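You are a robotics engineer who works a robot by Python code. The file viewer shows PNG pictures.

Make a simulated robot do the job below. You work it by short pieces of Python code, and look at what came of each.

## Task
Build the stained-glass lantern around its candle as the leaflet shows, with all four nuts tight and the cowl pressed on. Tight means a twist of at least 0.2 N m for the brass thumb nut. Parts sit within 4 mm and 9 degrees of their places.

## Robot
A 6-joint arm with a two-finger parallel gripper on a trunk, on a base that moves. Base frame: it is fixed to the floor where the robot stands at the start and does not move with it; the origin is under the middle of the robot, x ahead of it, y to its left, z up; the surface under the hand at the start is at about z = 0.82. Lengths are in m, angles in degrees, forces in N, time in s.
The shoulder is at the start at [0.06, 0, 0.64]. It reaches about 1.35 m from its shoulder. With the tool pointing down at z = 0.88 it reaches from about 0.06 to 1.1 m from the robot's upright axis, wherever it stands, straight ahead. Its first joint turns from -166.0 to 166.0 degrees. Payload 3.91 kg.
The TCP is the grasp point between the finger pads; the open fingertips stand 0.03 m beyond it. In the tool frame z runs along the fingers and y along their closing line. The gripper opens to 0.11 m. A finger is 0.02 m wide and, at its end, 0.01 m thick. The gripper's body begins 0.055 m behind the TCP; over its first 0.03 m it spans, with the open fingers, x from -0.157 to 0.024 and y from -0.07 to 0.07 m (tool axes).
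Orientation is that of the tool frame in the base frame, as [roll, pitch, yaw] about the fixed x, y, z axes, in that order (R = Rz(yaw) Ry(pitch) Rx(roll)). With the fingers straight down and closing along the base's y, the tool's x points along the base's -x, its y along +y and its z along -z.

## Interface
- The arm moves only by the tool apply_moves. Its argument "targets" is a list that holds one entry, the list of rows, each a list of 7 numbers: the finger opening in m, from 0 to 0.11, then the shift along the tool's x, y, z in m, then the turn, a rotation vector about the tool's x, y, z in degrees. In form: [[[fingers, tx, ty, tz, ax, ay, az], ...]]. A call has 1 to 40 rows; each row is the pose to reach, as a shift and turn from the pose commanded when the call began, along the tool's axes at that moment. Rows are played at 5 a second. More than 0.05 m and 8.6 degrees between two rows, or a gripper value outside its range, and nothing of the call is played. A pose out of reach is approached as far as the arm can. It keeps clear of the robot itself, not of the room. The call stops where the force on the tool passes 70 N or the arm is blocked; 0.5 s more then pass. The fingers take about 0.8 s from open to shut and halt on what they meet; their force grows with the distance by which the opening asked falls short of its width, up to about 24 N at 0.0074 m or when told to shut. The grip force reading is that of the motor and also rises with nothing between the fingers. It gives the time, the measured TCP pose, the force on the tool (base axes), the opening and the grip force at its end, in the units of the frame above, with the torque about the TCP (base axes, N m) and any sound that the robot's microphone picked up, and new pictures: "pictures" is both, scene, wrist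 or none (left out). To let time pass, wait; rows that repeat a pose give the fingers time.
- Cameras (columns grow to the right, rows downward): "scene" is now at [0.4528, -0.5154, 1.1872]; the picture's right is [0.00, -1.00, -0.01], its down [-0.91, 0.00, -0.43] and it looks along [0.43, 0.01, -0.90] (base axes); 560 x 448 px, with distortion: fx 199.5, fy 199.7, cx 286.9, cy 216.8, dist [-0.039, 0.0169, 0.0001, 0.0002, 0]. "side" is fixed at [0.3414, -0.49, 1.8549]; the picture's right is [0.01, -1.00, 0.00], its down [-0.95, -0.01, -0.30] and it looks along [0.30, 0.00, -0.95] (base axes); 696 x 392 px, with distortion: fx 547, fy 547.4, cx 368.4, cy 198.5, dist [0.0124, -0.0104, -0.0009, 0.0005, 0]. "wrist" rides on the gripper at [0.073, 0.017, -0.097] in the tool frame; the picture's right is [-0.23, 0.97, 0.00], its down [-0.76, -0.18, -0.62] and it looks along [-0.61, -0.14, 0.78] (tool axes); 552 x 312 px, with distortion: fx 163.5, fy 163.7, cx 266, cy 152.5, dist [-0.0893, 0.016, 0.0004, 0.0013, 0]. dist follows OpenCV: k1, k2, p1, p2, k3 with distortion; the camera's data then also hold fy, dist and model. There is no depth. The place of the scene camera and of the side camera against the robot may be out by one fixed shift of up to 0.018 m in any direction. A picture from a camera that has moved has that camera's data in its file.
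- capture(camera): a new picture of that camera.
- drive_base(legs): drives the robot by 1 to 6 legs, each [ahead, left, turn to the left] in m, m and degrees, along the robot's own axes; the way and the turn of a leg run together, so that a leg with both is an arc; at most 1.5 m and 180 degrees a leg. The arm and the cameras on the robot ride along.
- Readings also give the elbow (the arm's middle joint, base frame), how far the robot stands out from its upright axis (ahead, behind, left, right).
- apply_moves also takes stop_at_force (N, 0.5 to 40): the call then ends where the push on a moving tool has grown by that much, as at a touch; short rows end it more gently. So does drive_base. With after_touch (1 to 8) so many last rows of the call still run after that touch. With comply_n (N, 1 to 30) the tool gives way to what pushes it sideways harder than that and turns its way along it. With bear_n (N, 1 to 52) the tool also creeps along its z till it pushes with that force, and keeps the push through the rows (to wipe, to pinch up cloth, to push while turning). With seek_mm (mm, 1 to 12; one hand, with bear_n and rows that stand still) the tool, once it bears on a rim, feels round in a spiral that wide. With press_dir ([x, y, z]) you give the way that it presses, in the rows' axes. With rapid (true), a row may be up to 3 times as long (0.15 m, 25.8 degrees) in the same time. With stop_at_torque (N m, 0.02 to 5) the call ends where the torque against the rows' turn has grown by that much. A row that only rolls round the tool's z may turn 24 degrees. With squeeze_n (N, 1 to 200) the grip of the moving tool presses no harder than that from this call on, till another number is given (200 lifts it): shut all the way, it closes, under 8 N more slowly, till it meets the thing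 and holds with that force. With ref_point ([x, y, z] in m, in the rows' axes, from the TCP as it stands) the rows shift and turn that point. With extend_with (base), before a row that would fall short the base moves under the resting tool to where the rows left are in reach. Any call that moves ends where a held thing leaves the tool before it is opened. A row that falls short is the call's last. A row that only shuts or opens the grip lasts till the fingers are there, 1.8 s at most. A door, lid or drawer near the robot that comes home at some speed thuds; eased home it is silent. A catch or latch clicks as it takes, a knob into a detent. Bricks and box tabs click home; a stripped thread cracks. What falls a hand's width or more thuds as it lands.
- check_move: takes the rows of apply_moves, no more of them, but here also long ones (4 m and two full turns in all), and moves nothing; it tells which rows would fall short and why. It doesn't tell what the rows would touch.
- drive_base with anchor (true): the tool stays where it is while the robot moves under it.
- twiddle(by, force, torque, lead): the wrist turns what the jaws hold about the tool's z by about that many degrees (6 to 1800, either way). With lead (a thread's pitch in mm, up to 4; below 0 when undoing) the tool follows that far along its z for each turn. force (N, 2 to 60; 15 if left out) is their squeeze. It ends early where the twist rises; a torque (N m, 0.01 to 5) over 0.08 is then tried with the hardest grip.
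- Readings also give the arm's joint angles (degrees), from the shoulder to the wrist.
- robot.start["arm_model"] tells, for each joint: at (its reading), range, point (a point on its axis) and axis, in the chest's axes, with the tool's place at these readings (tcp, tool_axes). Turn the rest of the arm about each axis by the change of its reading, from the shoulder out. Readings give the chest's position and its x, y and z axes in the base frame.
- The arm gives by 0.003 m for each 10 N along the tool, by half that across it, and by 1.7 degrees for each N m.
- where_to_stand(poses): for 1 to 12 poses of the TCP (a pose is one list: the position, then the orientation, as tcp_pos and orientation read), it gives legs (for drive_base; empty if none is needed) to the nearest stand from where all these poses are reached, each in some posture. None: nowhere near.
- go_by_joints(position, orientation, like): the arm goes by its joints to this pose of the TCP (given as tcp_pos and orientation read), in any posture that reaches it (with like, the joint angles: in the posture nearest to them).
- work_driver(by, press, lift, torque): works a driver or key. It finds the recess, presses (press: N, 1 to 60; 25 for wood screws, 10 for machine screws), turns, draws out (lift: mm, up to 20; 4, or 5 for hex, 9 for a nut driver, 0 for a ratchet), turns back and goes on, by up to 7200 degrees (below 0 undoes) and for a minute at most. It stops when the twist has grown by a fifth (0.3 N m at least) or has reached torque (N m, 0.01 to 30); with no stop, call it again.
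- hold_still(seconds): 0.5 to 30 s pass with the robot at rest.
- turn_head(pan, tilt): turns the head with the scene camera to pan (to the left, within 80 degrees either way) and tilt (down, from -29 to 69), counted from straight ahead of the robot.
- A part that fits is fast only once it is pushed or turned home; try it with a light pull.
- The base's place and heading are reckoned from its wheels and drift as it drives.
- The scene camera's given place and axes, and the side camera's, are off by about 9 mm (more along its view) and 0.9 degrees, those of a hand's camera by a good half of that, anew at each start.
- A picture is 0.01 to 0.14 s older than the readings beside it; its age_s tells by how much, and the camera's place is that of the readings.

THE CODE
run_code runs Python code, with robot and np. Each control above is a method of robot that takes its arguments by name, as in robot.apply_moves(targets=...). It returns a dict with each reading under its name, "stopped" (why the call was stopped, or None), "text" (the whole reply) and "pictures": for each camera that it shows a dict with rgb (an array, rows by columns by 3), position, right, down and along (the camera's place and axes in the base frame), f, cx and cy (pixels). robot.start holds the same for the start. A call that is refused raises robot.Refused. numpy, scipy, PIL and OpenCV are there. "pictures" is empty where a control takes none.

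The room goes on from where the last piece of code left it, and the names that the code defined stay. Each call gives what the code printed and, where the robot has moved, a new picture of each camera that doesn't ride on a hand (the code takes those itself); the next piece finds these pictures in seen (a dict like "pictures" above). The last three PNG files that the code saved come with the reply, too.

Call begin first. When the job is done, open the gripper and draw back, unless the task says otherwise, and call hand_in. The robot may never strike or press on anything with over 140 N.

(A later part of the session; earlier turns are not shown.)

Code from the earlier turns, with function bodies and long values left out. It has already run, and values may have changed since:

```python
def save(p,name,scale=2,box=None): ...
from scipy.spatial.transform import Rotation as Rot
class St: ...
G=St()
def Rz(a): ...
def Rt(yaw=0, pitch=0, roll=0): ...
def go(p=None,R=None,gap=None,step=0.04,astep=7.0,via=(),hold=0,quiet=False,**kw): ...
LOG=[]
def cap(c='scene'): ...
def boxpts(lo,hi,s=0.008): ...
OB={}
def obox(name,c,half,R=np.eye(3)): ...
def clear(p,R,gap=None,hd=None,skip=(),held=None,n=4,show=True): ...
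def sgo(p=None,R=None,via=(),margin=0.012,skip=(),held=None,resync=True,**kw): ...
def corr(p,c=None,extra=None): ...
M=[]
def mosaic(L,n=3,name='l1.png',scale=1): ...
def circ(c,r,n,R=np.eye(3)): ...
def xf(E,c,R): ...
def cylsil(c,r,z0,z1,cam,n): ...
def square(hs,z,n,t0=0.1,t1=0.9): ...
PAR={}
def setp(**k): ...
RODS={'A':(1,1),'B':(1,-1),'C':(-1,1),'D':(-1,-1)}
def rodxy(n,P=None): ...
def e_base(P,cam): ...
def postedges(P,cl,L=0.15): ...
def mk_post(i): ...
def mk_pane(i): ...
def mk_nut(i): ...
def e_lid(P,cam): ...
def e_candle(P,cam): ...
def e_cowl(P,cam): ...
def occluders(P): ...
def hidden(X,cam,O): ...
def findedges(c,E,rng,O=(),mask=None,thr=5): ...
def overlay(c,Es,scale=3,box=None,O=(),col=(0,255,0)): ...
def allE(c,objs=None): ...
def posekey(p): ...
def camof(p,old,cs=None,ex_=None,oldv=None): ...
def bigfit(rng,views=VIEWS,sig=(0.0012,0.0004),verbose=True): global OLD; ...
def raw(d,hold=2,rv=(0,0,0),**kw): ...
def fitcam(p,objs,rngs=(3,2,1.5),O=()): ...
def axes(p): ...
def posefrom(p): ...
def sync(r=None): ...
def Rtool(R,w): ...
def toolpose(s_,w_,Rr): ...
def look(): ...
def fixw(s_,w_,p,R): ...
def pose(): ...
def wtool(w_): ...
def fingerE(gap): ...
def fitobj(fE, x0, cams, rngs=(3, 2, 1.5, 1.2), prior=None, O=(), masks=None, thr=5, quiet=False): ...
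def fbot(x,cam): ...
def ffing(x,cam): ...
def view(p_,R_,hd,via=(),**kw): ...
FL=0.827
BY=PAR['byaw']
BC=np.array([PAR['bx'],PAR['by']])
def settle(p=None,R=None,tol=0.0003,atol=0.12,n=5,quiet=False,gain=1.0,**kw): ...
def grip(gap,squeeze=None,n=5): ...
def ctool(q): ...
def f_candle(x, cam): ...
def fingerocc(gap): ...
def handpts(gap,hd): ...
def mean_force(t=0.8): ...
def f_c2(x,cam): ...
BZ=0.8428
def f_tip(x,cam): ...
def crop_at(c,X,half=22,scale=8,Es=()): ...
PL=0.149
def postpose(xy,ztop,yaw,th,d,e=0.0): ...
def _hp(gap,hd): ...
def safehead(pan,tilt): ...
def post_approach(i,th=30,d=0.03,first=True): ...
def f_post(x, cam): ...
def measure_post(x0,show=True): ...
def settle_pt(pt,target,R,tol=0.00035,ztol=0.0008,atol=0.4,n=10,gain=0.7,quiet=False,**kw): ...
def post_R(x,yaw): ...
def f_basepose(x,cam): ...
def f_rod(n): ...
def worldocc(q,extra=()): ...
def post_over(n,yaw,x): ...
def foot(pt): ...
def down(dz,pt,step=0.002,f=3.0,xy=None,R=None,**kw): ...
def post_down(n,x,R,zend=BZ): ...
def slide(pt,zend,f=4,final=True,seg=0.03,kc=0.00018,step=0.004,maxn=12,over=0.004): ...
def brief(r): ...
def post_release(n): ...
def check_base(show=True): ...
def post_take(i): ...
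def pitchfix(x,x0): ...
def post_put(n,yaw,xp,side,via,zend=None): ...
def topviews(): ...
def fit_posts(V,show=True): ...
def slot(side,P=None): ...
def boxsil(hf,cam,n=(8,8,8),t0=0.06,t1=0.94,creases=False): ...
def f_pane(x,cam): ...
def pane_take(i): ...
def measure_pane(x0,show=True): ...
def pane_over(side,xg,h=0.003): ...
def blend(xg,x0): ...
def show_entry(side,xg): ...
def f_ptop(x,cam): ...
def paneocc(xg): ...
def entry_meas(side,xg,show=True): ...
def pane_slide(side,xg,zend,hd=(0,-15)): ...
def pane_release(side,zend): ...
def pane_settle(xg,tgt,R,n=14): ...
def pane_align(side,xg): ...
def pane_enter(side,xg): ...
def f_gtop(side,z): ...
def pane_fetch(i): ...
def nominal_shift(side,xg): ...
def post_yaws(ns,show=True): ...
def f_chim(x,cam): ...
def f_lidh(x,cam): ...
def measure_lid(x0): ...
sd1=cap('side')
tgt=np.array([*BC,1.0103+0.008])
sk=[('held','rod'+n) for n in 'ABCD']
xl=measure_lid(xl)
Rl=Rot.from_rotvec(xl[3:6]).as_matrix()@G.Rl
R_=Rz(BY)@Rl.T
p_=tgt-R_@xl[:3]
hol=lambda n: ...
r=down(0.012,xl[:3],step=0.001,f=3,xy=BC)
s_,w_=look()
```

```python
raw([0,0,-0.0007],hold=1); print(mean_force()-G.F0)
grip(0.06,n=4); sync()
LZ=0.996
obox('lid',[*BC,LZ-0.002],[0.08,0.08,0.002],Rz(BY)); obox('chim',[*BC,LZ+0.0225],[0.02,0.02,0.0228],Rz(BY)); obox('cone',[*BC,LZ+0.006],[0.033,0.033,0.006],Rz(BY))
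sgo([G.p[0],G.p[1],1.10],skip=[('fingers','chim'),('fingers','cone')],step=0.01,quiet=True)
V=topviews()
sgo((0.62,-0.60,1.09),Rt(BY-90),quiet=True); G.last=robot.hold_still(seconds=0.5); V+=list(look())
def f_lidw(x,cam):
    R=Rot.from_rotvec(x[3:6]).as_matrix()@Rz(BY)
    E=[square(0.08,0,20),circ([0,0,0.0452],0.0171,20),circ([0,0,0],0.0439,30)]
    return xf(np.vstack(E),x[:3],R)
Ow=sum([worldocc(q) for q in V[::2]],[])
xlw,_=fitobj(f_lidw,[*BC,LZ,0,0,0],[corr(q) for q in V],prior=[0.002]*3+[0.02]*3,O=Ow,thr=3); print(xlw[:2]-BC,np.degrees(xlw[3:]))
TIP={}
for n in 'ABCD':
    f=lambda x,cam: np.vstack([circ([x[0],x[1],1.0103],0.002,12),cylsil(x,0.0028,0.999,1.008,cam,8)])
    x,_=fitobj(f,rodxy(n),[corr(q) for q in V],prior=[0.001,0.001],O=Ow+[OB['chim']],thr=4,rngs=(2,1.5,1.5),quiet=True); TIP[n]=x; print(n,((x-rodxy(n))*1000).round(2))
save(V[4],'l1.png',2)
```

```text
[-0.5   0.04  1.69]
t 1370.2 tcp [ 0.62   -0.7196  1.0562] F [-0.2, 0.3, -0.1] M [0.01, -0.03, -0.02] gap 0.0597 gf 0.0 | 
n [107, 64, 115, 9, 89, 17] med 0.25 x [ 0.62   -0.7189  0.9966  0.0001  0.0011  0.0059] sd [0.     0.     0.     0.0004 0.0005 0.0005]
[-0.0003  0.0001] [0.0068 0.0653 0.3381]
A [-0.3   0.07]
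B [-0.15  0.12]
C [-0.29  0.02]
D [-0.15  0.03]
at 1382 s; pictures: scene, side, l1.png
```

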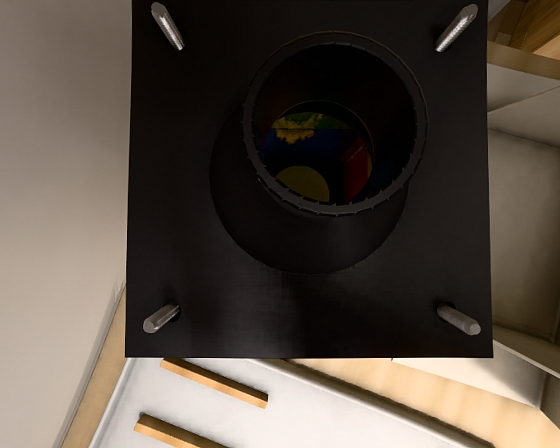

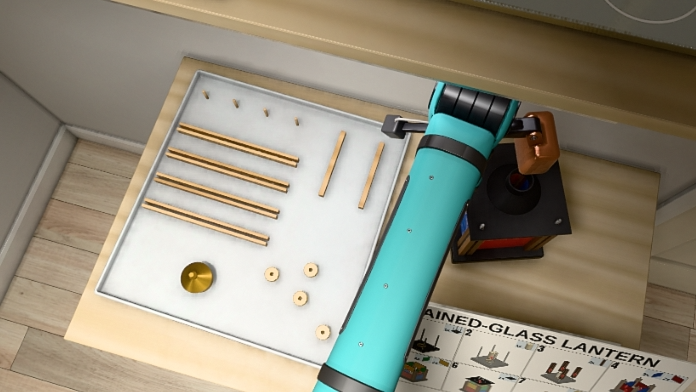

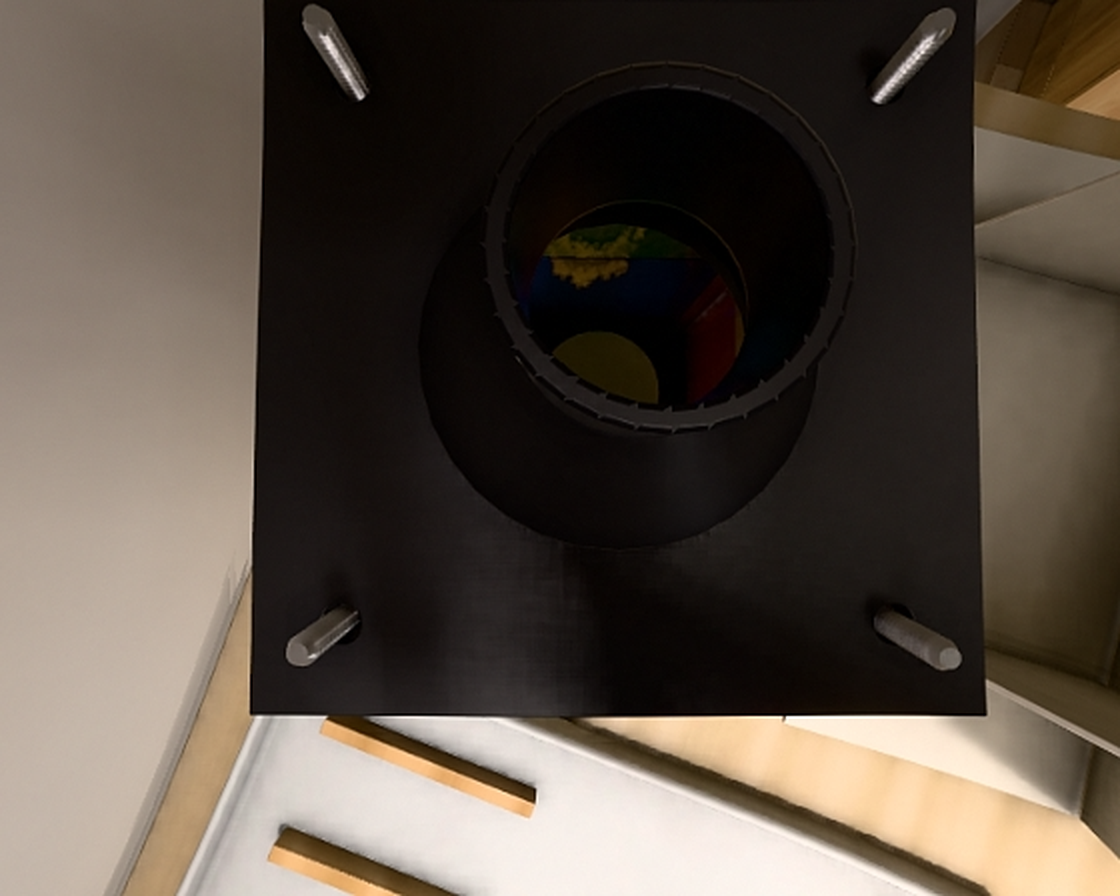

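```python
LZ=0.9966
def yawfree(n,hd,zs=(1.029,1.045),m=0.015):
    row=[]
    for yaw in range(-200,145,10):
        d=min(min(x[0] for x in clear([*TIP[n],z],Rt(yaw),gap=0.036,hd=hd,show=False) if x[1]!='fingers') for z in zs); row.append(d)
    return row
ys=list(range(-200,145,10))
for n in 'CDAB':
    for hd in ((0,-15),(0,-5),(80,10),(-80,10),(80,30),(-80,30)):
        r_=np.array(yawfree(n,hd)); ok=r_>=0.014; runs=[]; i=0
        while i<len(ys):
            if ok[i]:
                j=i
                while j+1<len(ys) and ok[j+1]: j+=1
                runs.append((ys[i],ys[j])); i=j+1
            else: i+=1
        print(n,hd,runs)
```

```text
C (0, -15) [(-130, -70), (-10, 110)]
C (0, -5) [(-140, -90), (10, 120)]
C (80, 10) [(-200, 80)]
C (-80, 10) [(-200, -190), (-110, 140)]
C (80, 30) [(-200, 90), (130, 140)]
C (-80, 30) [(-200, -150), (-110, 140)]
D (0, -15) [(-160, 20), (80, 130)]
D (0, -5) [(-200, 0), (100, 140)]
D (80, 10) [(-200, 140)]
D (-80, 10) [(-200, 140)]
D (80, 30) [(-200, 140)]
D (-80, 30) [(-200, 140)]
A (0, -15) [(-200, -160), (-100, -70), (40, 140)]
A (0, -5) [(-200, -180), (-80, -60), (30, 140)]
A (80, 10) [(-200, -110), (-10, 140)]
A (-80, 10) [(-200, -20), (80, 140)]
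A (80, 30) [(-200, -110), (-40, 140)]
A (-80, 30) [(-200, 10), (80, 140)]
B (0, -15) [(-140, -90), (60, 110)]
B (0, -5) [(-140, -90), (60, 90)]
B (80, 10) [(-140, -140), (20, 130)]
B (-80, 10) [(-140, -50), (100, 130)]
B (80, 30) [(-140, -140), (20, 130)]
B (-80, 30) [(-140, -50), (100, 130)]
at 1382 s; pictures: none, as the robot has not moved
```

```python
NH=0.013
for i in range(4): obox('nut%d'%i,[PAR['n%dx'%i],PAR['n%dy'%i],FL+NH/2],[0.011,0.011,NH/2])
def f_nuth(x,cam):
    R=Rot.from_rotvec([0,x[3],0]).as_matrix(); return xf(np.vstack([circ([0,0,0],0.0127,36),circ([0,0,0],0.0031,12)]),x[:3],R)
def nut_take(i,yaw=72.5):
    c=np.array([PAR['n%dx'%i],PAR['n%dy'%i]]); R=Rt(yaw); p_=np.array([*c,FL+0.003+0.03]); sk=[('fingers','nut%d'%i),('fingers','table')]
    sgo(p_+[0,0,0.05],R,via=[(np.array([0.56,-0.36,1.06]),R)],gap=0.037,quiet=True)
    settle(p_+[0,0,0.022],R,tol=0.001,atol=1,n=3,quiet=True)
    sgo(p_,R,skip=sk,step=0.004,quiet=True,stop_at_force=4,margin=0.006)
    settle(p_,R,tol=0.0003,atol=0.25,gain=0.7,n=10)
    grip(0.0,6,7); grip(0.0,200,3); sync()
    x0=np.r_[G.R.T@(np.array([*c,FL+NH])-G.p),Rot.from_matrix(G.R.T@R).as_rotvec()[1]]; x0[1]=0
    OB.pop('nut%d'%i); go(G.p+[0,0,0.03],step=0.006,quiet=True); sgo(G.p+[0.02,0,0.06],quiet=True)
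    G.last=robot.hold_still(seconds=0.5); s_,w_=look(); cw=ctool(w_)
    x,_=fitobj(f_nuth,x0,[cw],prior=[0.001,0.0005,0.0004,0.003],O=fingerocc(0.025),rngs=(2,1.5,1.5)); print('expected',x0)
    save(overlay(cw,[f_nuth(x,None)],10,(220,90,310,170),O=fingerocc(0.025)),'l1.png',1)
    return x,x0
sgo((0.60,-0.45,1.09),Rt(0),quiet=True); safehead(80,10)
xn,xn0=nut_take(1,yaw=50)
```

```text
settled 10 [-0.21  0.11 -0.59] ang [ 0.1  -0.24 -0.06]
t 1408.9 tcp [ 0.517  -0.3785  0.8599] F [0.8, 0.4, 0.4] M [0.0, 0.01, -0.01] gap 0.0254 gf 6.2 | 
t 1409.6 tcp [ 0.5186 -0.3792  0.8589] F [0.8, 0.6, 0.3] M [0.0, 0.03, 0.01] gap 0.0251 gf 23.1 | 
n [33] med 0.23 x [-0.0001  0.0003  0.02   -0.004 ] sd [0.0002 0.0002 0.0004 0.003 ]
expected [ 0.0004  0.      0.0199 -0.0044]
at 1413 s; pictures: scene, side, l1.png
```

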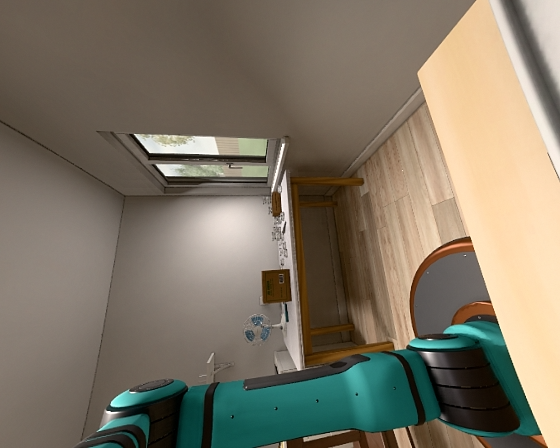

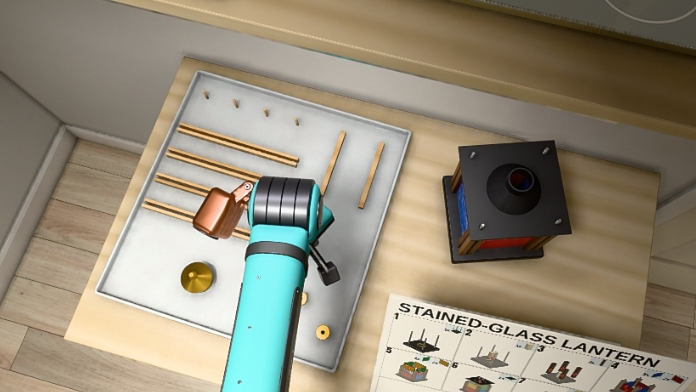

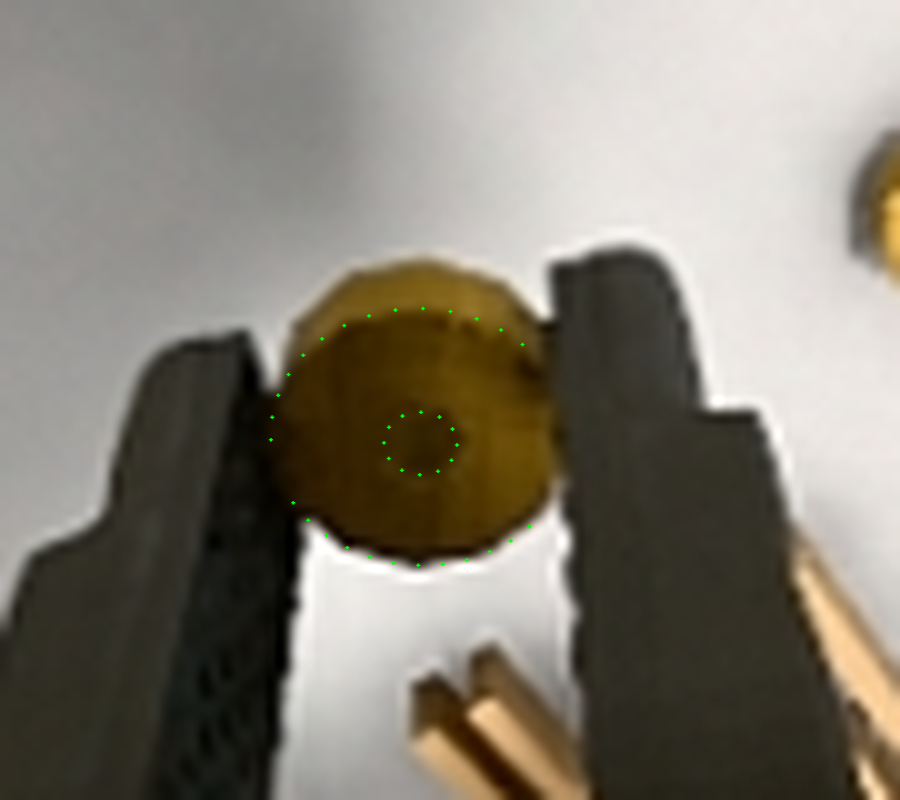

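```python
def nut_over(n,yaw,xn,xn0):
    G.nb=np.array([(xn[0]+xn0[0])/2,0.0001,(xn[2]+xn0[2])/2+NH]); R=Rt(yaw); tgt=np.array([*TIP[n],1.0103+0.004]); p_=tgt-R@G.nb
    held=boxpts([-0.012,-0.012,0.02],[0.012,0.012,0.033])
    sgo([p_[0],p_[1],1.09],R,via=[((0.60,-0.50,1.09),R)],held=held,quiet=True,margin=0.01)
    sgo(p_+[0,0,0.01],R,step=0.012,quiet=True,margin=0.006)
    settle_pt(G.nb,tgt+[0,0,0.006],R,tol=0.001,ztol=0.002,n=3,quiet=True)
    settle_pt(G.nb,tgt,R,tol=0.0003,ztol=0.001,atol=0.35,n=14)
    G.F0=mean_force(1.5); G.M0=np.array(G.last['moment'])
def nut_state(tag=''):
    F=mean_force(0.7)-G.F0; sync(); b=foot(G.nb); yaw=np.degrees(np.arctan2(-G.R[1,0],-G.R[0,0]))
    print(tag,'yaw %.1f'%yaw,'nut bottom-tip mm %.2f'%((b[2]-1.0103)*1000),'xy',((b[:2]-TIP[G.n])*1000).round(2),'dF',F.round(1),'M',G.last['moment'],'gap',G.last['finger_gap'])
    return F
G.n='D'; nut_over('D',120,xn,xn0)
r=go(G.p+[0,0,-0.012],step=0.0007,stop_at_force=3,quiet=True); nut_state()
s_,w_=look(); save(w_,'l1.png',6,(190,60,350,200))
```

```text
settled 11 [-0.11 -0.25  0.28] ang [0.1  0.04 0.  ]
 yaw 120.0 nut bottom-tip mm -7.40 xy [-0.    0.28] dF [-0.  -0.1 -0.3] M [0.0, -0.01, -0.01] gap 0.0251
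at 1439 s; pictures: scene, side, l1.png
```

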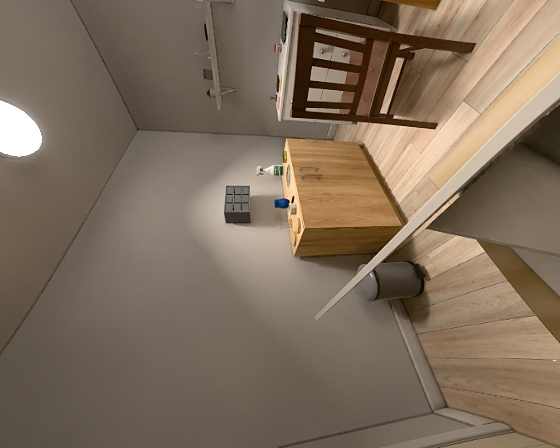

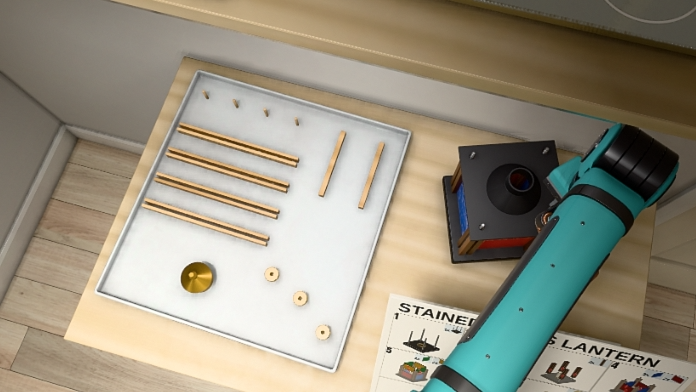

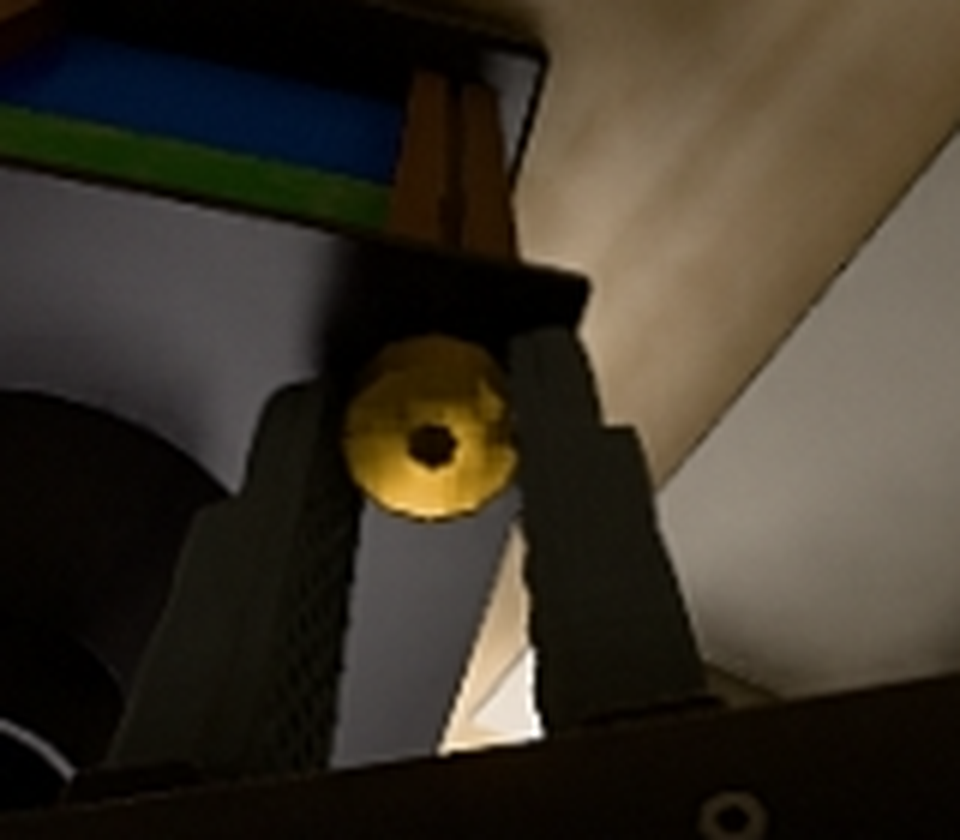

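```python
tpw=[p for p in LOG if p['cam']=='wrist' and p['tcp'][2]<0.86][0]
def f_nside(i):
    c=np.array([PAR['n%dx'%i],PAR['n%dy'%i]])
    def f(x,cam):
        E=circ([*c,x[0]],0.0127,40); bad=((cam[:2]-E[:,:2])*(E[:,:2]-c)).sum(1)<0.3*0.0127*np.linalg.norm(cam[:2]-c); E[bad,2]+=10
        return E
    return f
ims=[]
for q,i in ((M[13][0],1),(M[13][0],3),(M[5][0],3),(LOG[4],3)):
    c=camof(q,1 if q['id']<40 else 0); x,_=fitobj(f_nside(i),[0.829],[c],prior=[0.004],rngs=(4,3,2))
    ims.append(crop_at(c,[PAR['n%dx'%i],PAR['n%dy'%i],0.835],26,8,[f_nside(i)(x,c['position']),circ([PAR['n%dx'%i],PAR['n%dy'%i],0.84],0.0127,24)]))
mosaic(ims,n=4)
save(cap('side'),'l2.png',6,(250,250,350,350))
```

```text
n [16] med 0.18 x [0.8312] sd [0.0003]
n [16] med 0.14 x [0.8314] sd [0.0002]
n [16] med 0.09 x [0.831] sd [0.0001]
n [15] med 0.53 x [0.826] sd [0.0002]
at 1439 s; pictures: l1.png, l2.png
```

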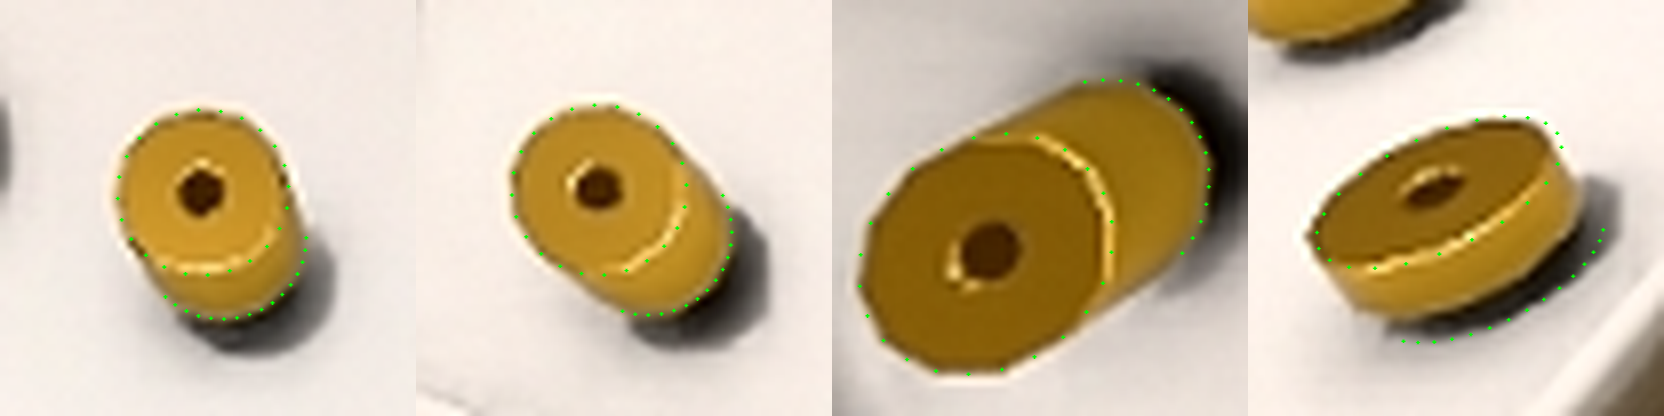

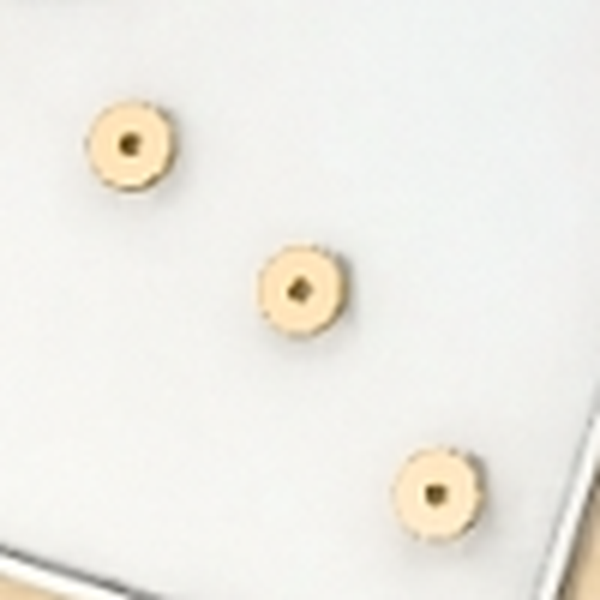

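```python
r=go(G.p+[0,0,-0.005],step=0.0005,stop_at_force=3,quiet=True,hold=1); nut_state()
s_,w_=look(); save(w_,'l1.png',6,(190,60,350,200))
```

```text
t 1440.0 tcp [ 0.5645 -0.782   1.0348] F [1.3, -3.1, -2.0] M [0.0, -0.02, 0.0] gap 0.0251 gf 22.9 | stopped in row 4: the force on the tool changed by as much as was asked
 yaw 120.0 nut bottom-tip mm -8.15 xy [-0.05  0.13] dF [ 1.2 -2.7 -1.1] M [-0.08, -0.05, 0.0] gap 0.0251
at 1441 s; pictures: scene, side, l1.png
```

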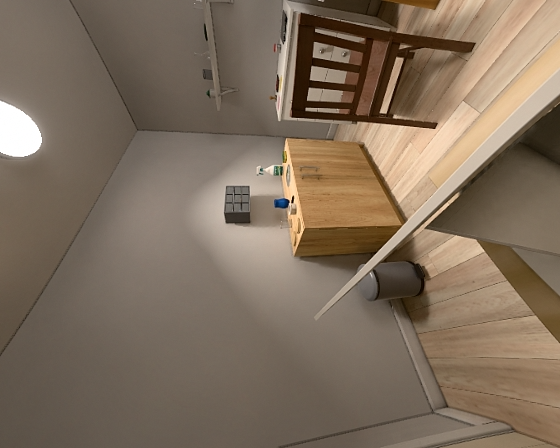

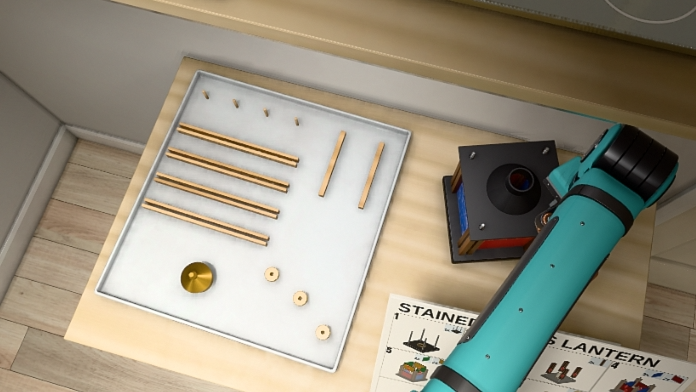

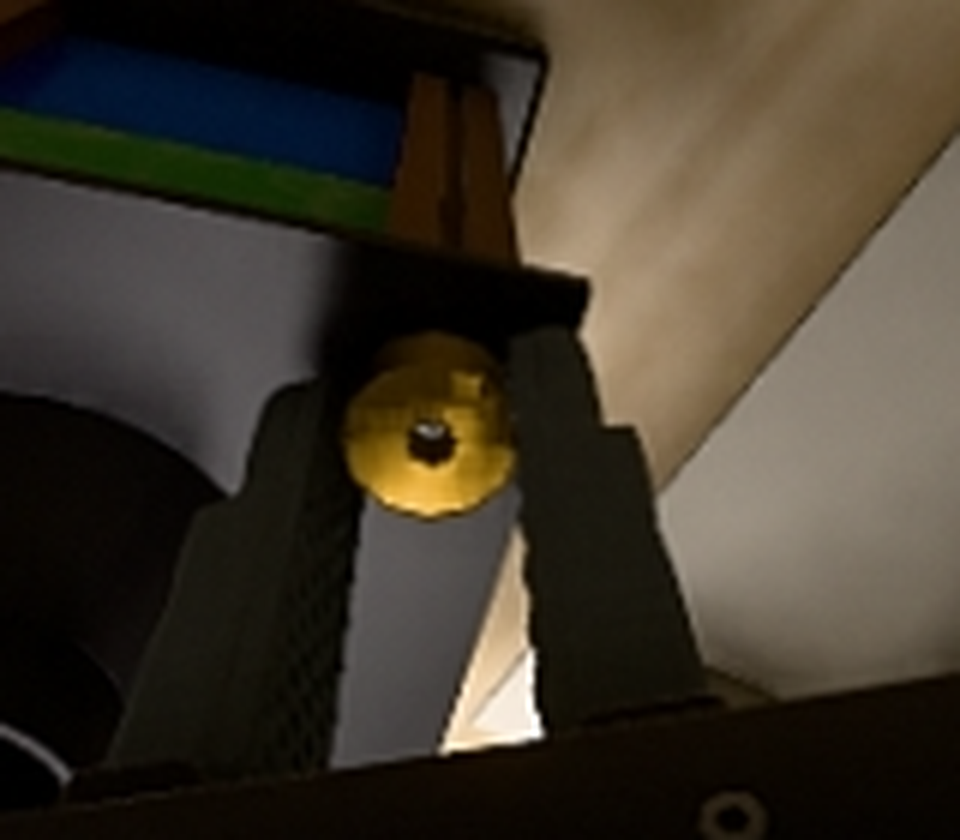

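```python
def turn(deg,dz=0.0,lat=(0,0),astep=6.0,torque=0.12,**kw):
    # clockwise from above = about tool +z; dz down in m; turns about the world's vertical through the TCP
    sync(); R0=G.R; n=int(np.ceil(abs(deg)/astep)); rows=[]
    for i in range(1,n+1):
        t=i/n; d=R0.T@(np.array([lat[0],lat[1],0])*min(1,3*t)+np.array([0,0,-dz*t]))
        rows.append([G.gap,*map(float,d),0.0,0.0,float(deg*t)])
    if torque: kw['stop_at_torque']=torque
    r=robot.apply_moves(targets=[rows],**kw); G.last=r
    if r['stopped']: brief(r)
    return r
F=nut_state(); go(G.p+np.r_[F[:2]*0.00018,0],hold=1,quiet=True); F=nut_state('relieved')
for k in range(3):
    r=turn(60,dz=0.001*60/360,lat=np.where(np.abs(F[:2])>1,F[:2],0)*0.00012); F=nut_state('turn%d'%k)
    if r['stopped']: break
s_,w_=look(); save(w_,'l1.png',6,(190,60,350,200))
```

```text
yaw 120.0 nut bottom-tip mm -8.15 xy [-0.05  0.12] dF [ 1.4 -2.4 -1. ] M [-0.03, -0.04, 0.02] gap 0.0251
relieved yaw 120.0 nut bottom-tip mm -8.21 xy [-0.09  0.08] dF [-0.9  1.  -1.4] M [0.0, -0.02, -0.01] gap 0.0251
turn0 yaw 60.1 nut bottom-tip mm -8.35 xy [0.27 0.35] dF [ 0.1 -0.2  1.8] M [-0.01, -0.03, 0.03] gap 0.0251
turn1 yaw 0.0 nut bottom-tip mm -8.49 xy [0.68 0.09] dF [ 5.4  1.8 -0.6] M [-0.13, -0.11, -0.01] gap 0.0251
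turn2 yaw -59.9 nut bottom-tip mm -8.67 xy [ 0.48 -0.26] dF [ 3.1 -1.7  1.5] M [-0.02, -0.02, 0.03] gap 0.0251
at 1452 s; pictures: scene, side, l1.png
```

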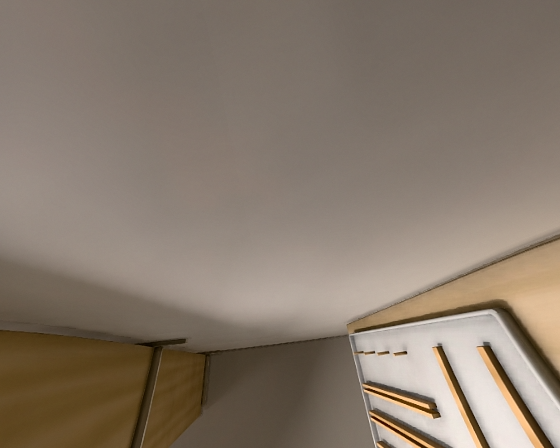

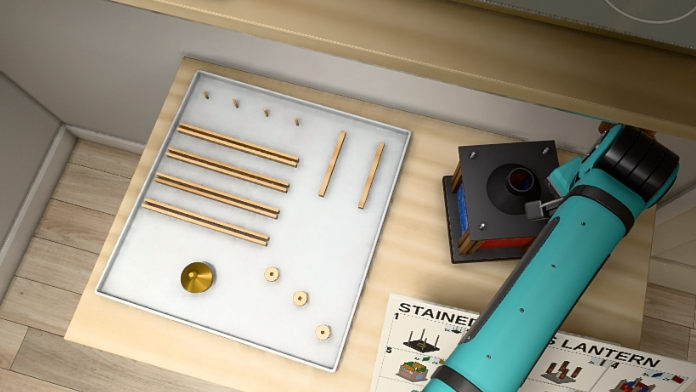

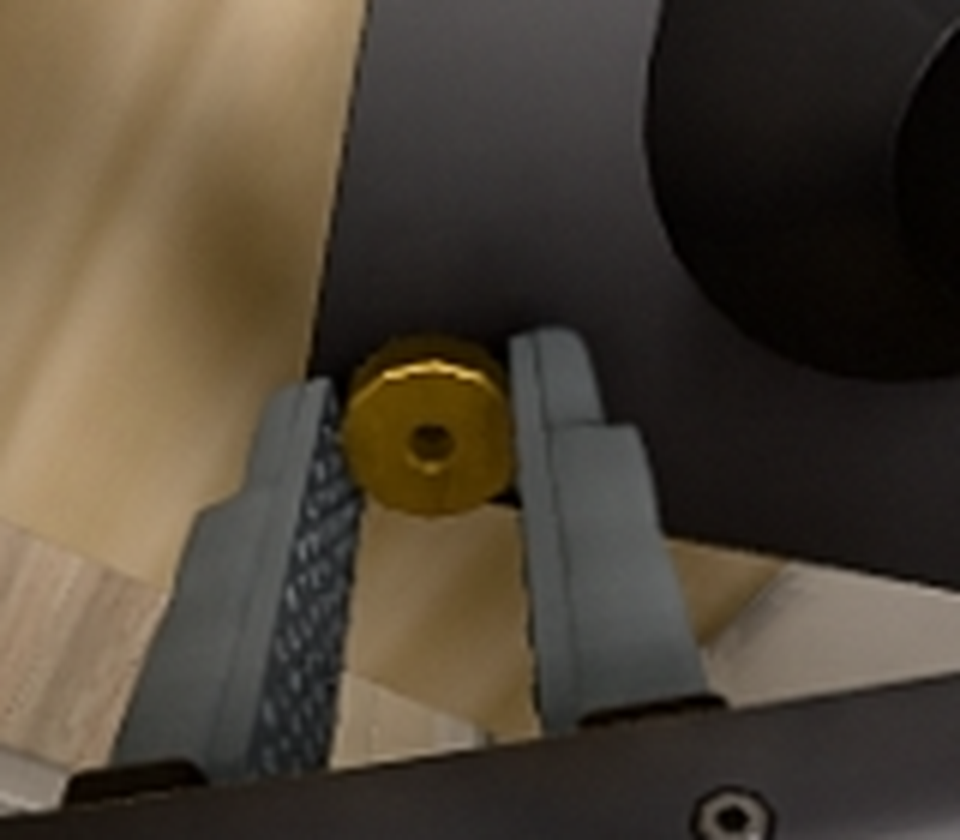

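```python
def curyaw(): return np.degrees(np.arctan2(-G.R[1,0],-G.R[0,0]))
def unwrap(y): return (y+205)%360-205     # -205..155
def roll_to(yaw,gap):
    sync(); d=unwrap(curyaw())-yaw; n=int(np.ceil(abs(d)/20)); G.gap=gap
    if n:
        r=robot.apply_moves(targets=[[[gap,0,0,0,0,0,float(d*i/n)] for i in range(1,n+1)]]); G.last=r
        if r['stopped']: brief(r); raise RuntimeError('stopped')
def gripq(gap,sq=None,n=3):
    G.gap=gap; kw={} if sq is None else dict(squeeze_n=sq)
    G.last=robot.apply_moves(targets=[[[gap,0,0,0,0,0,0]]*n],**kw)
def regrip(n,yaw,zb,sq=12):
    gripq(0.035); roll_to(yaw,0.035)
    settle_pt(np.array([0,0,0.033]),[*TIP[n],zb],Rt(yaw),tol=0.00035,ztol=0.0008,atol=0.4,n=8,quiet=True)
    G.F0=mean_force(0.8); G.M0=np.array(G.last['moment']); gripq(0.0,sq,6); G.nb=np.array([0,0,0.033])
def run_nut(n,y0,y1,maxn=30):
    assert min(x[0] for y in np.arange(y1,y0+1,10) for x in clear([*TIP[n],1.029],Rt(y),gap=0.036,show=False) if x[1]!='fingers')>0.012
    for k in range(maxn):
        regrip(n,y0,G.zb); sync(); ya=unwrap(curyaw())
        r=turn(y0-y1,dz=0.001*(y0-y1)/360,astep=8 if G.zb-LZ>0.0015 else 5,torque=0.10); sync(); did=ya-unwrap(curyaw()); G.zb-=0.001*did/360; G.turned+=did
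        nut_state('k%d turned %.0f est gap %.2f'%(k,G.turned,(G.zb-LZ)*1000))
        if r['stopped']: return True
        if G.zb<LZ-0.0015: print('no stop'); return False
sync(); G.zb=foot(G.nb)[2]; G.turned=180; TIP['D']=TIP['D']+[0.00025,0]
print(run_nut('D',120,-150))
s_,w_=look(); save(w_,'l1.png',6,(190,60,350,200))
```

```text
k0 turned 450 est gap 4.28 yaw -150.0 nut bottom-tip mm -8.91 xy [ 0.11 -0.42] dF [-4.1 -0.3 -0.1] M [-0.06, 0.06, -0.01] gap 0.0253
k1 turned 720 est gap 3.53 yaw -150.0 nut bottom-tip mm -10.01 xy [ 0.04 -0.33] dF [ 2.3 -2.   0.2] M [-0.04, -0.04, 0.04] gap 0.0238
k2 turned 989 est gap 2.79 yaw -149.7 nut bottom-tip mm -10.79 xy [ 0.41 -0.11] dF [-1.6  2.6  0.4] M [-0.01, -0.03, 0.02] gap 0.0235
k3 turned 1259 est gap 2.04 yaw -149.9 nut bottom-tip mm -11.16 xy [ 0.15 -0.22] dF [ 1.9 -2.2  0.5] M [-0.02, -0.03, 0.01] gap 0.0238
t 1543.0 tcp [ 0.5643 -0.783   1.0324] F [-0.5, 0.6, 1.5] M [0.0, 0.03, -0.06] gap 0.0236 gf 11.5 | stopped in row 26: the torque grew by the amount asked
k4 turned 1456 est gap 1.49 yaw -75.8 nut bottom-tip mm -12.06 xy [ 0.47 -0.27] dF [-1.   0.6  1.3] M [-0.01, 0.06, -0.04] gap 0.0235
True
at 1544 s; pictures: scene, side, l1.png
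```

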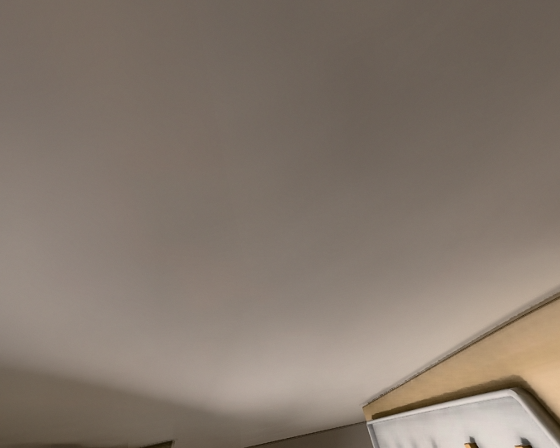

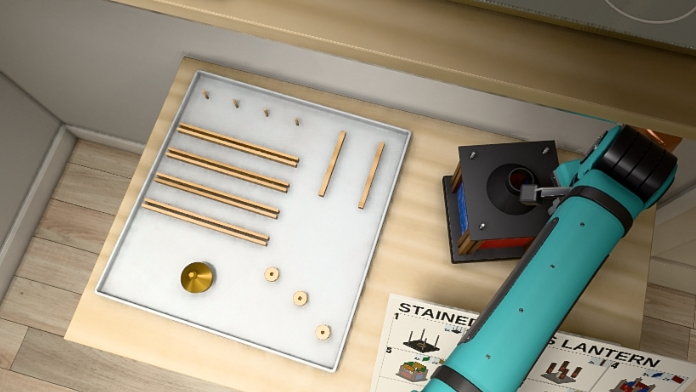

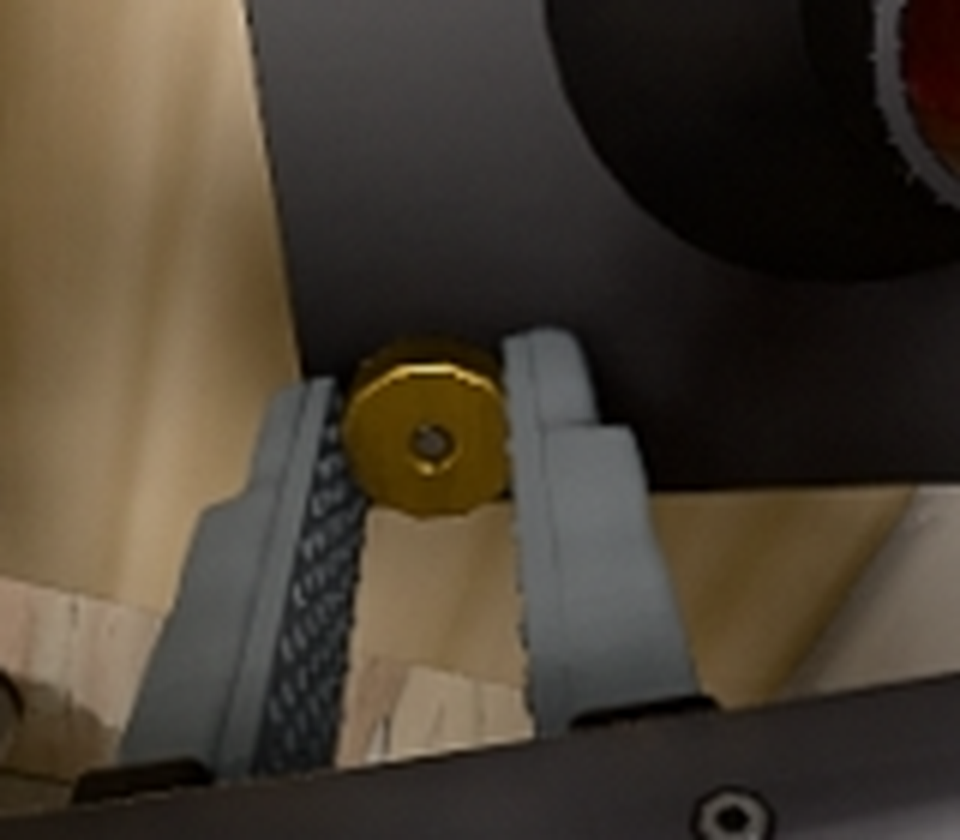

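```python
def mz(n=4):
    v=[]
    for i in range(n): G.last=robot.hold_still(seconds=0.5); v.append(G.last['moment'][2])
    return np.mean(v)
gripq(0.0,200,4); print('gap',G.last['finger_gap'],'Mz',mz(), G.last.keys())
for k in range(10):
    r=turn(4,astep=2,torque=0.2); m=mz(3); sync(); print(k,'yaw %.1f'%curyaw(),'Mz %.3f'%m,G.last['finger_gap'],G.last['wrist_force'])
    if abs(m)>0.15 or r['stopped']: break
```

```text
gap 0.0234 Mz 0.025 dict_keys(['stopped', 'text', 'clock', 'tcp_pos', 'orientation', 'wrist_force', 'mean force', 'moment', 'finger_gap', 'grasp_force', 'joint angles', 'elbow', 'robot x, y, heading', 'stands out', 'chest position', 'chest axes', 'head pan, tilt', 'pictures'])
0 yaw -79.4 Mz 0.053 0.0234 [3.7, -2.1, 2.1]
1 yaw -83.4 Mz 0.050 0.0234 [3.3, -2.5, 0.1]
2 yaw -87.5 Mz 0.043 0.0234 [2.9, -3.0, 2.1]
3 yaw -91.5 Mz 0.053 0.0234 [1.9, -3.0, 1.8]
4 yaw -95.6 Mz 0.047 0.0234 [0.7, -2.6, 2.2]
5 yaw -99.5 Mz 0.053 0.0234 [0.6, 1.5, 0.4]
6 yaw -103.6 Mz 0.073 0.0234 [1.3, 1.0, 1.6]
7 yaw -107.5 Mz 0.050 0.0234 [0.0, -1.0, 1.5]
8 yaw -111.4 Mz 0.070 0.0234 [-0.5, 0.9, 1.4]
9 yaw -115.5 Mz 0.053 0.0234 [-1.0, -0.5, 0.8]
at 1570 s; pictures: scene, side
```

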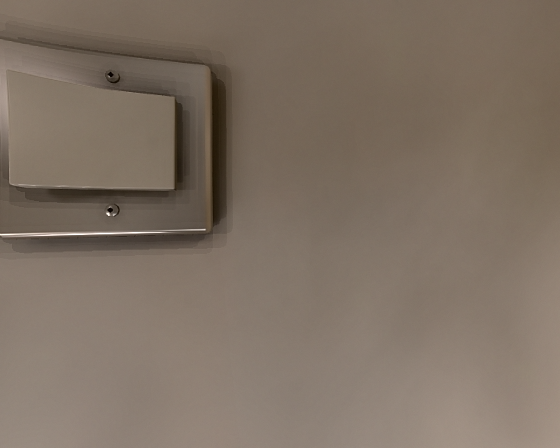

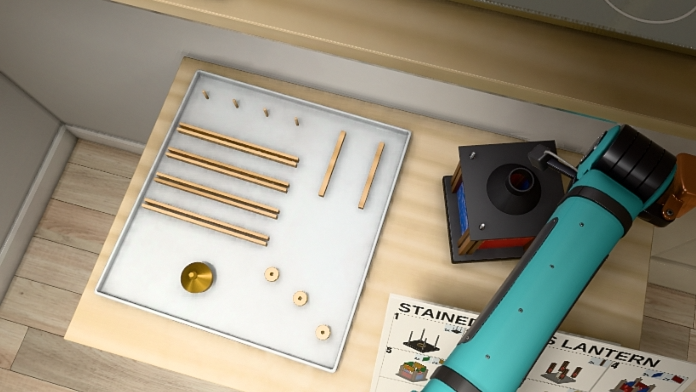

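```python
G.zb-=0.001*40/360; G.turned+=40
def run_nut(n,y0,y1,maxn=30,tq=0.15,sq=200,lim=-0.0015):
    assert min(x[0] for y in np.arange(y1,y0+1,10) for x in clear([*TIP[n],1.029],Rt(y),gap=0.036,show=False) if x[1]!='fingers')>0.012
    for k in range(maxn):
        regrip(n,y0,max(G.zb,LZ+0.0005),sq); sync(); ya=unwrap(curyaw())
        r=turn(y0-y1,dz=0.001*(y0-y1)/360,astep=8 if G.zb-LZ>0.0018 else 4,torque=tq); sync(); did=ya-unwrap(curyaw()); G.zb-=0.001*did/360; G.turned+=did
        nut_state('k%d turned %.0f est gap %.2f'%(k,G.turned,(G.zb-LZ)*1000))
        if r['stopped']: return True
        if G.zb<LZ+lim: print('no stop'); return False
print(run_nut('D',120,-90)); print('Mz',mz())
s_,w_=look(); save(w_,'l1.png',6,(190,60,350,200))
```

```text
Traceback (most recent call last):
  File "code90", line 11, in <module>
    print(run_nut('D',120,-90)); print('Mz',mz())
          ~~~~~~~^^^^^^^^^^^^^
  File "code90", line 7, in run_nut
    r=turn(y0-y1,dz=0.001*(y0-y1)/360,astep=8 if G.zb-LZ>0.0018 else 4,torque=tq); sync(); did=ya-unwrap(curyaw()); G.zb-=0.001*did/360; G.turned+=did
  File "code87", line 9, in turn
    r=robot.apply_moves(targets=[rows],**kw); G.last=r
Refused: the rows must be a list of 1 to 40 entries
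at 1577 s; pictures: scene, side
```

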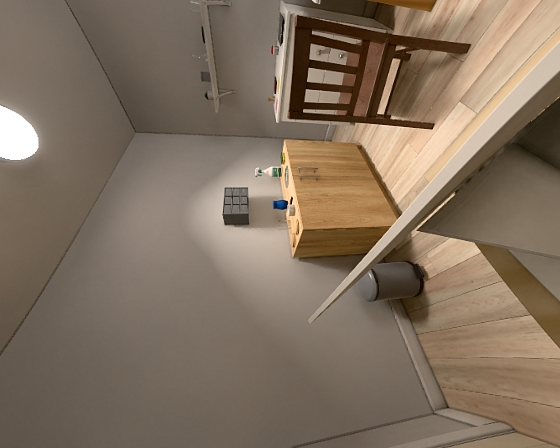

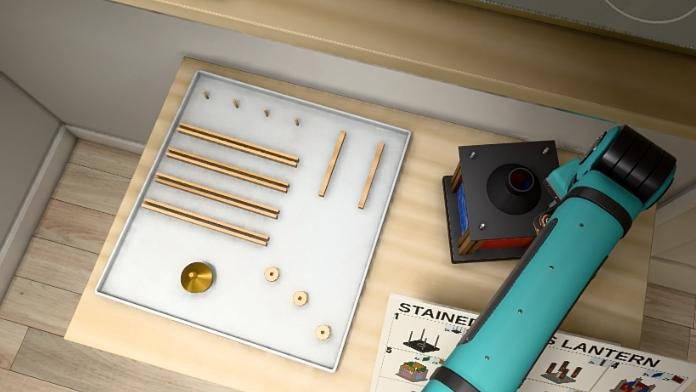

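```python
print(run_nut('D',120,-30)); print('Mz',mz())
s_,w_=look(); save(w_,'l1.png',6,(190,60,350,200))
```

```text
t 1582.4 tcp [ 0.5645 -0.7829  1.032 ] F [-1.3, 0.3, 0.8] M [0.03, -0.08, -0.14] gap 0.0231 gf 24.3 | stopped in row 5: the torque grew by the amount asked
k0 turned 1507 est gap 1.35 yaw 109.0 nut bottom-tip mm -12.31 xy [ 0.14 -0.39] dF [-2.   1.4  1.1] M [0.04, -0.08, -0.05] gap 0.0231
True
Mz -0.012499999999999997
at 1585 s; pictures: scene, side, l1.png
```

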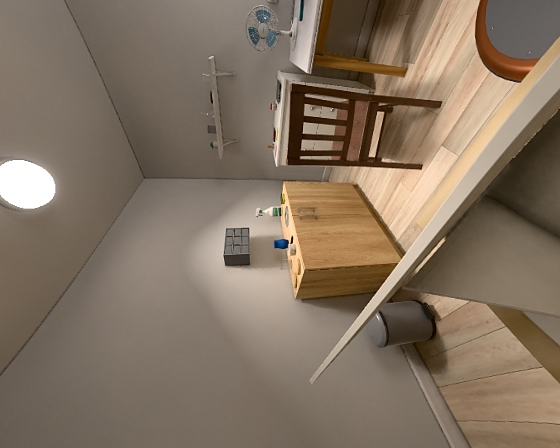

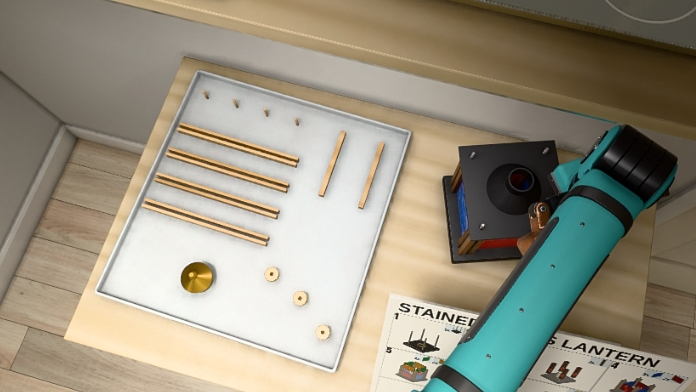

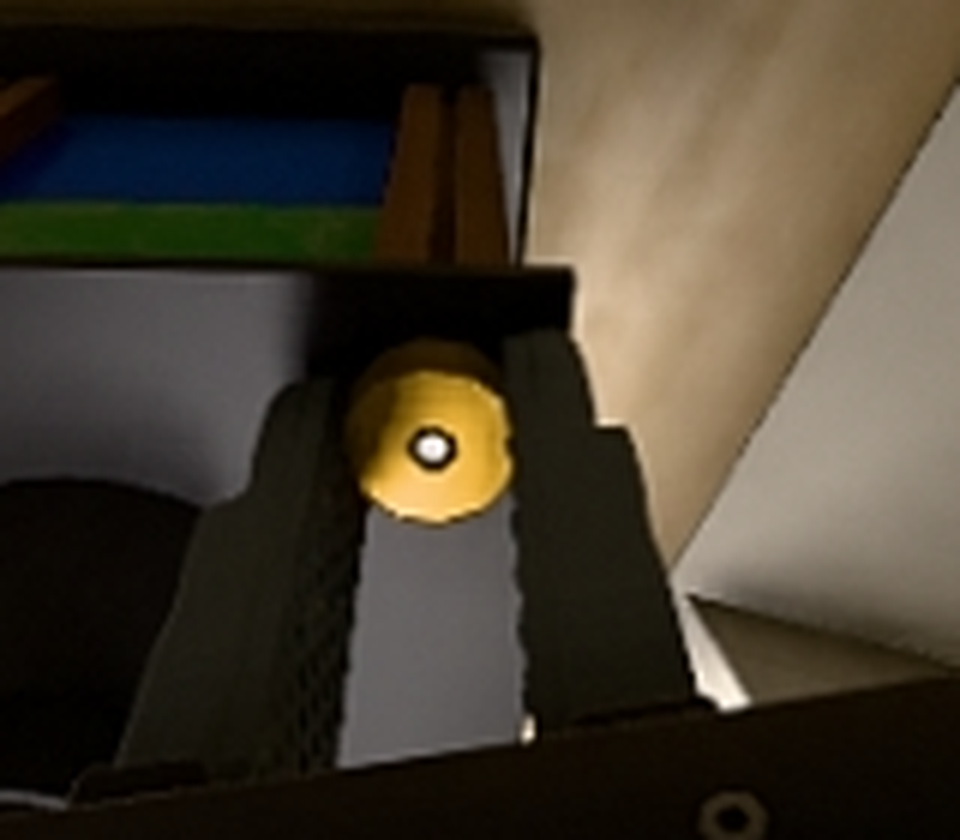

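```python
def creep(n=20,step=2,lim=0.2):
    for k in range(n):
        r=turn(step,astep=step,torque=None); m=mz(2); sync(); print(k,'yaw %.1f'%curyaw(),'Mz %.3f'%m,G.last['finger_gap'],G.last['wrist_force'],[l for l in r['text'].split('\n') if 'sound' in l or 'heard' in l])
        if abs(m)>lim: break
    return m
creep(15,2,0.2)
```

```text
0 yaw 107.1 Mz 0.065 0.0231 [-1.4, 2.2, -0.4] []
1 yaw 105.1 Mz 0.055 0.0231 [-2.3, 1.6, -0.4] []
2 yaw 103.3 Mz 0.090 0.0231 [2.3, 3.5, 0.1] []
3 yaw 101.0 Mz 0.105 0.0231 [2.1, 2.2, 1.0] []
4 yaw 99.0 Mz 0.070 0.0231 [-2.3, 2.2, -0.1] []
5 yaw 97.1 Mz 0.085 0.0231 [-3.3, 0.4, -0.9] []
6 yaw 95.1 Mz 0.070 0.0231 [-2.1, 1.3, 0.7] []
7 yaw 93.3 Mz 0.055 0.0231 [1.7, 1.8, -1.5] []
8 yaw 91.1 Mz 0.095 0.0231 [2.2, 2.0, 0.1] []
9 yaw 89.2 Mz 0.105 0.0231 [1.9, 1.8, -0.1] []
10 yaw 87.3 Mz 0.075 0.0231 [1.9, 0.6, 0.3] []
11 yaw 85.1 Mz 0.090 0.0231 [1.6, 0.3, 1.6] []
12 yaw 83.1 Mz 0.065 0.0231 [1.5, 1.6, 2.1] []
13 yaw 81.3 Mz 0.070 0.0231 [0.5, 0.4, -0.1] []
14 yaw 79.2 Mz 0.090 0.0231 [0.8, 1.2, 0.0] []
at 1610 s; pictures: scene, side
```

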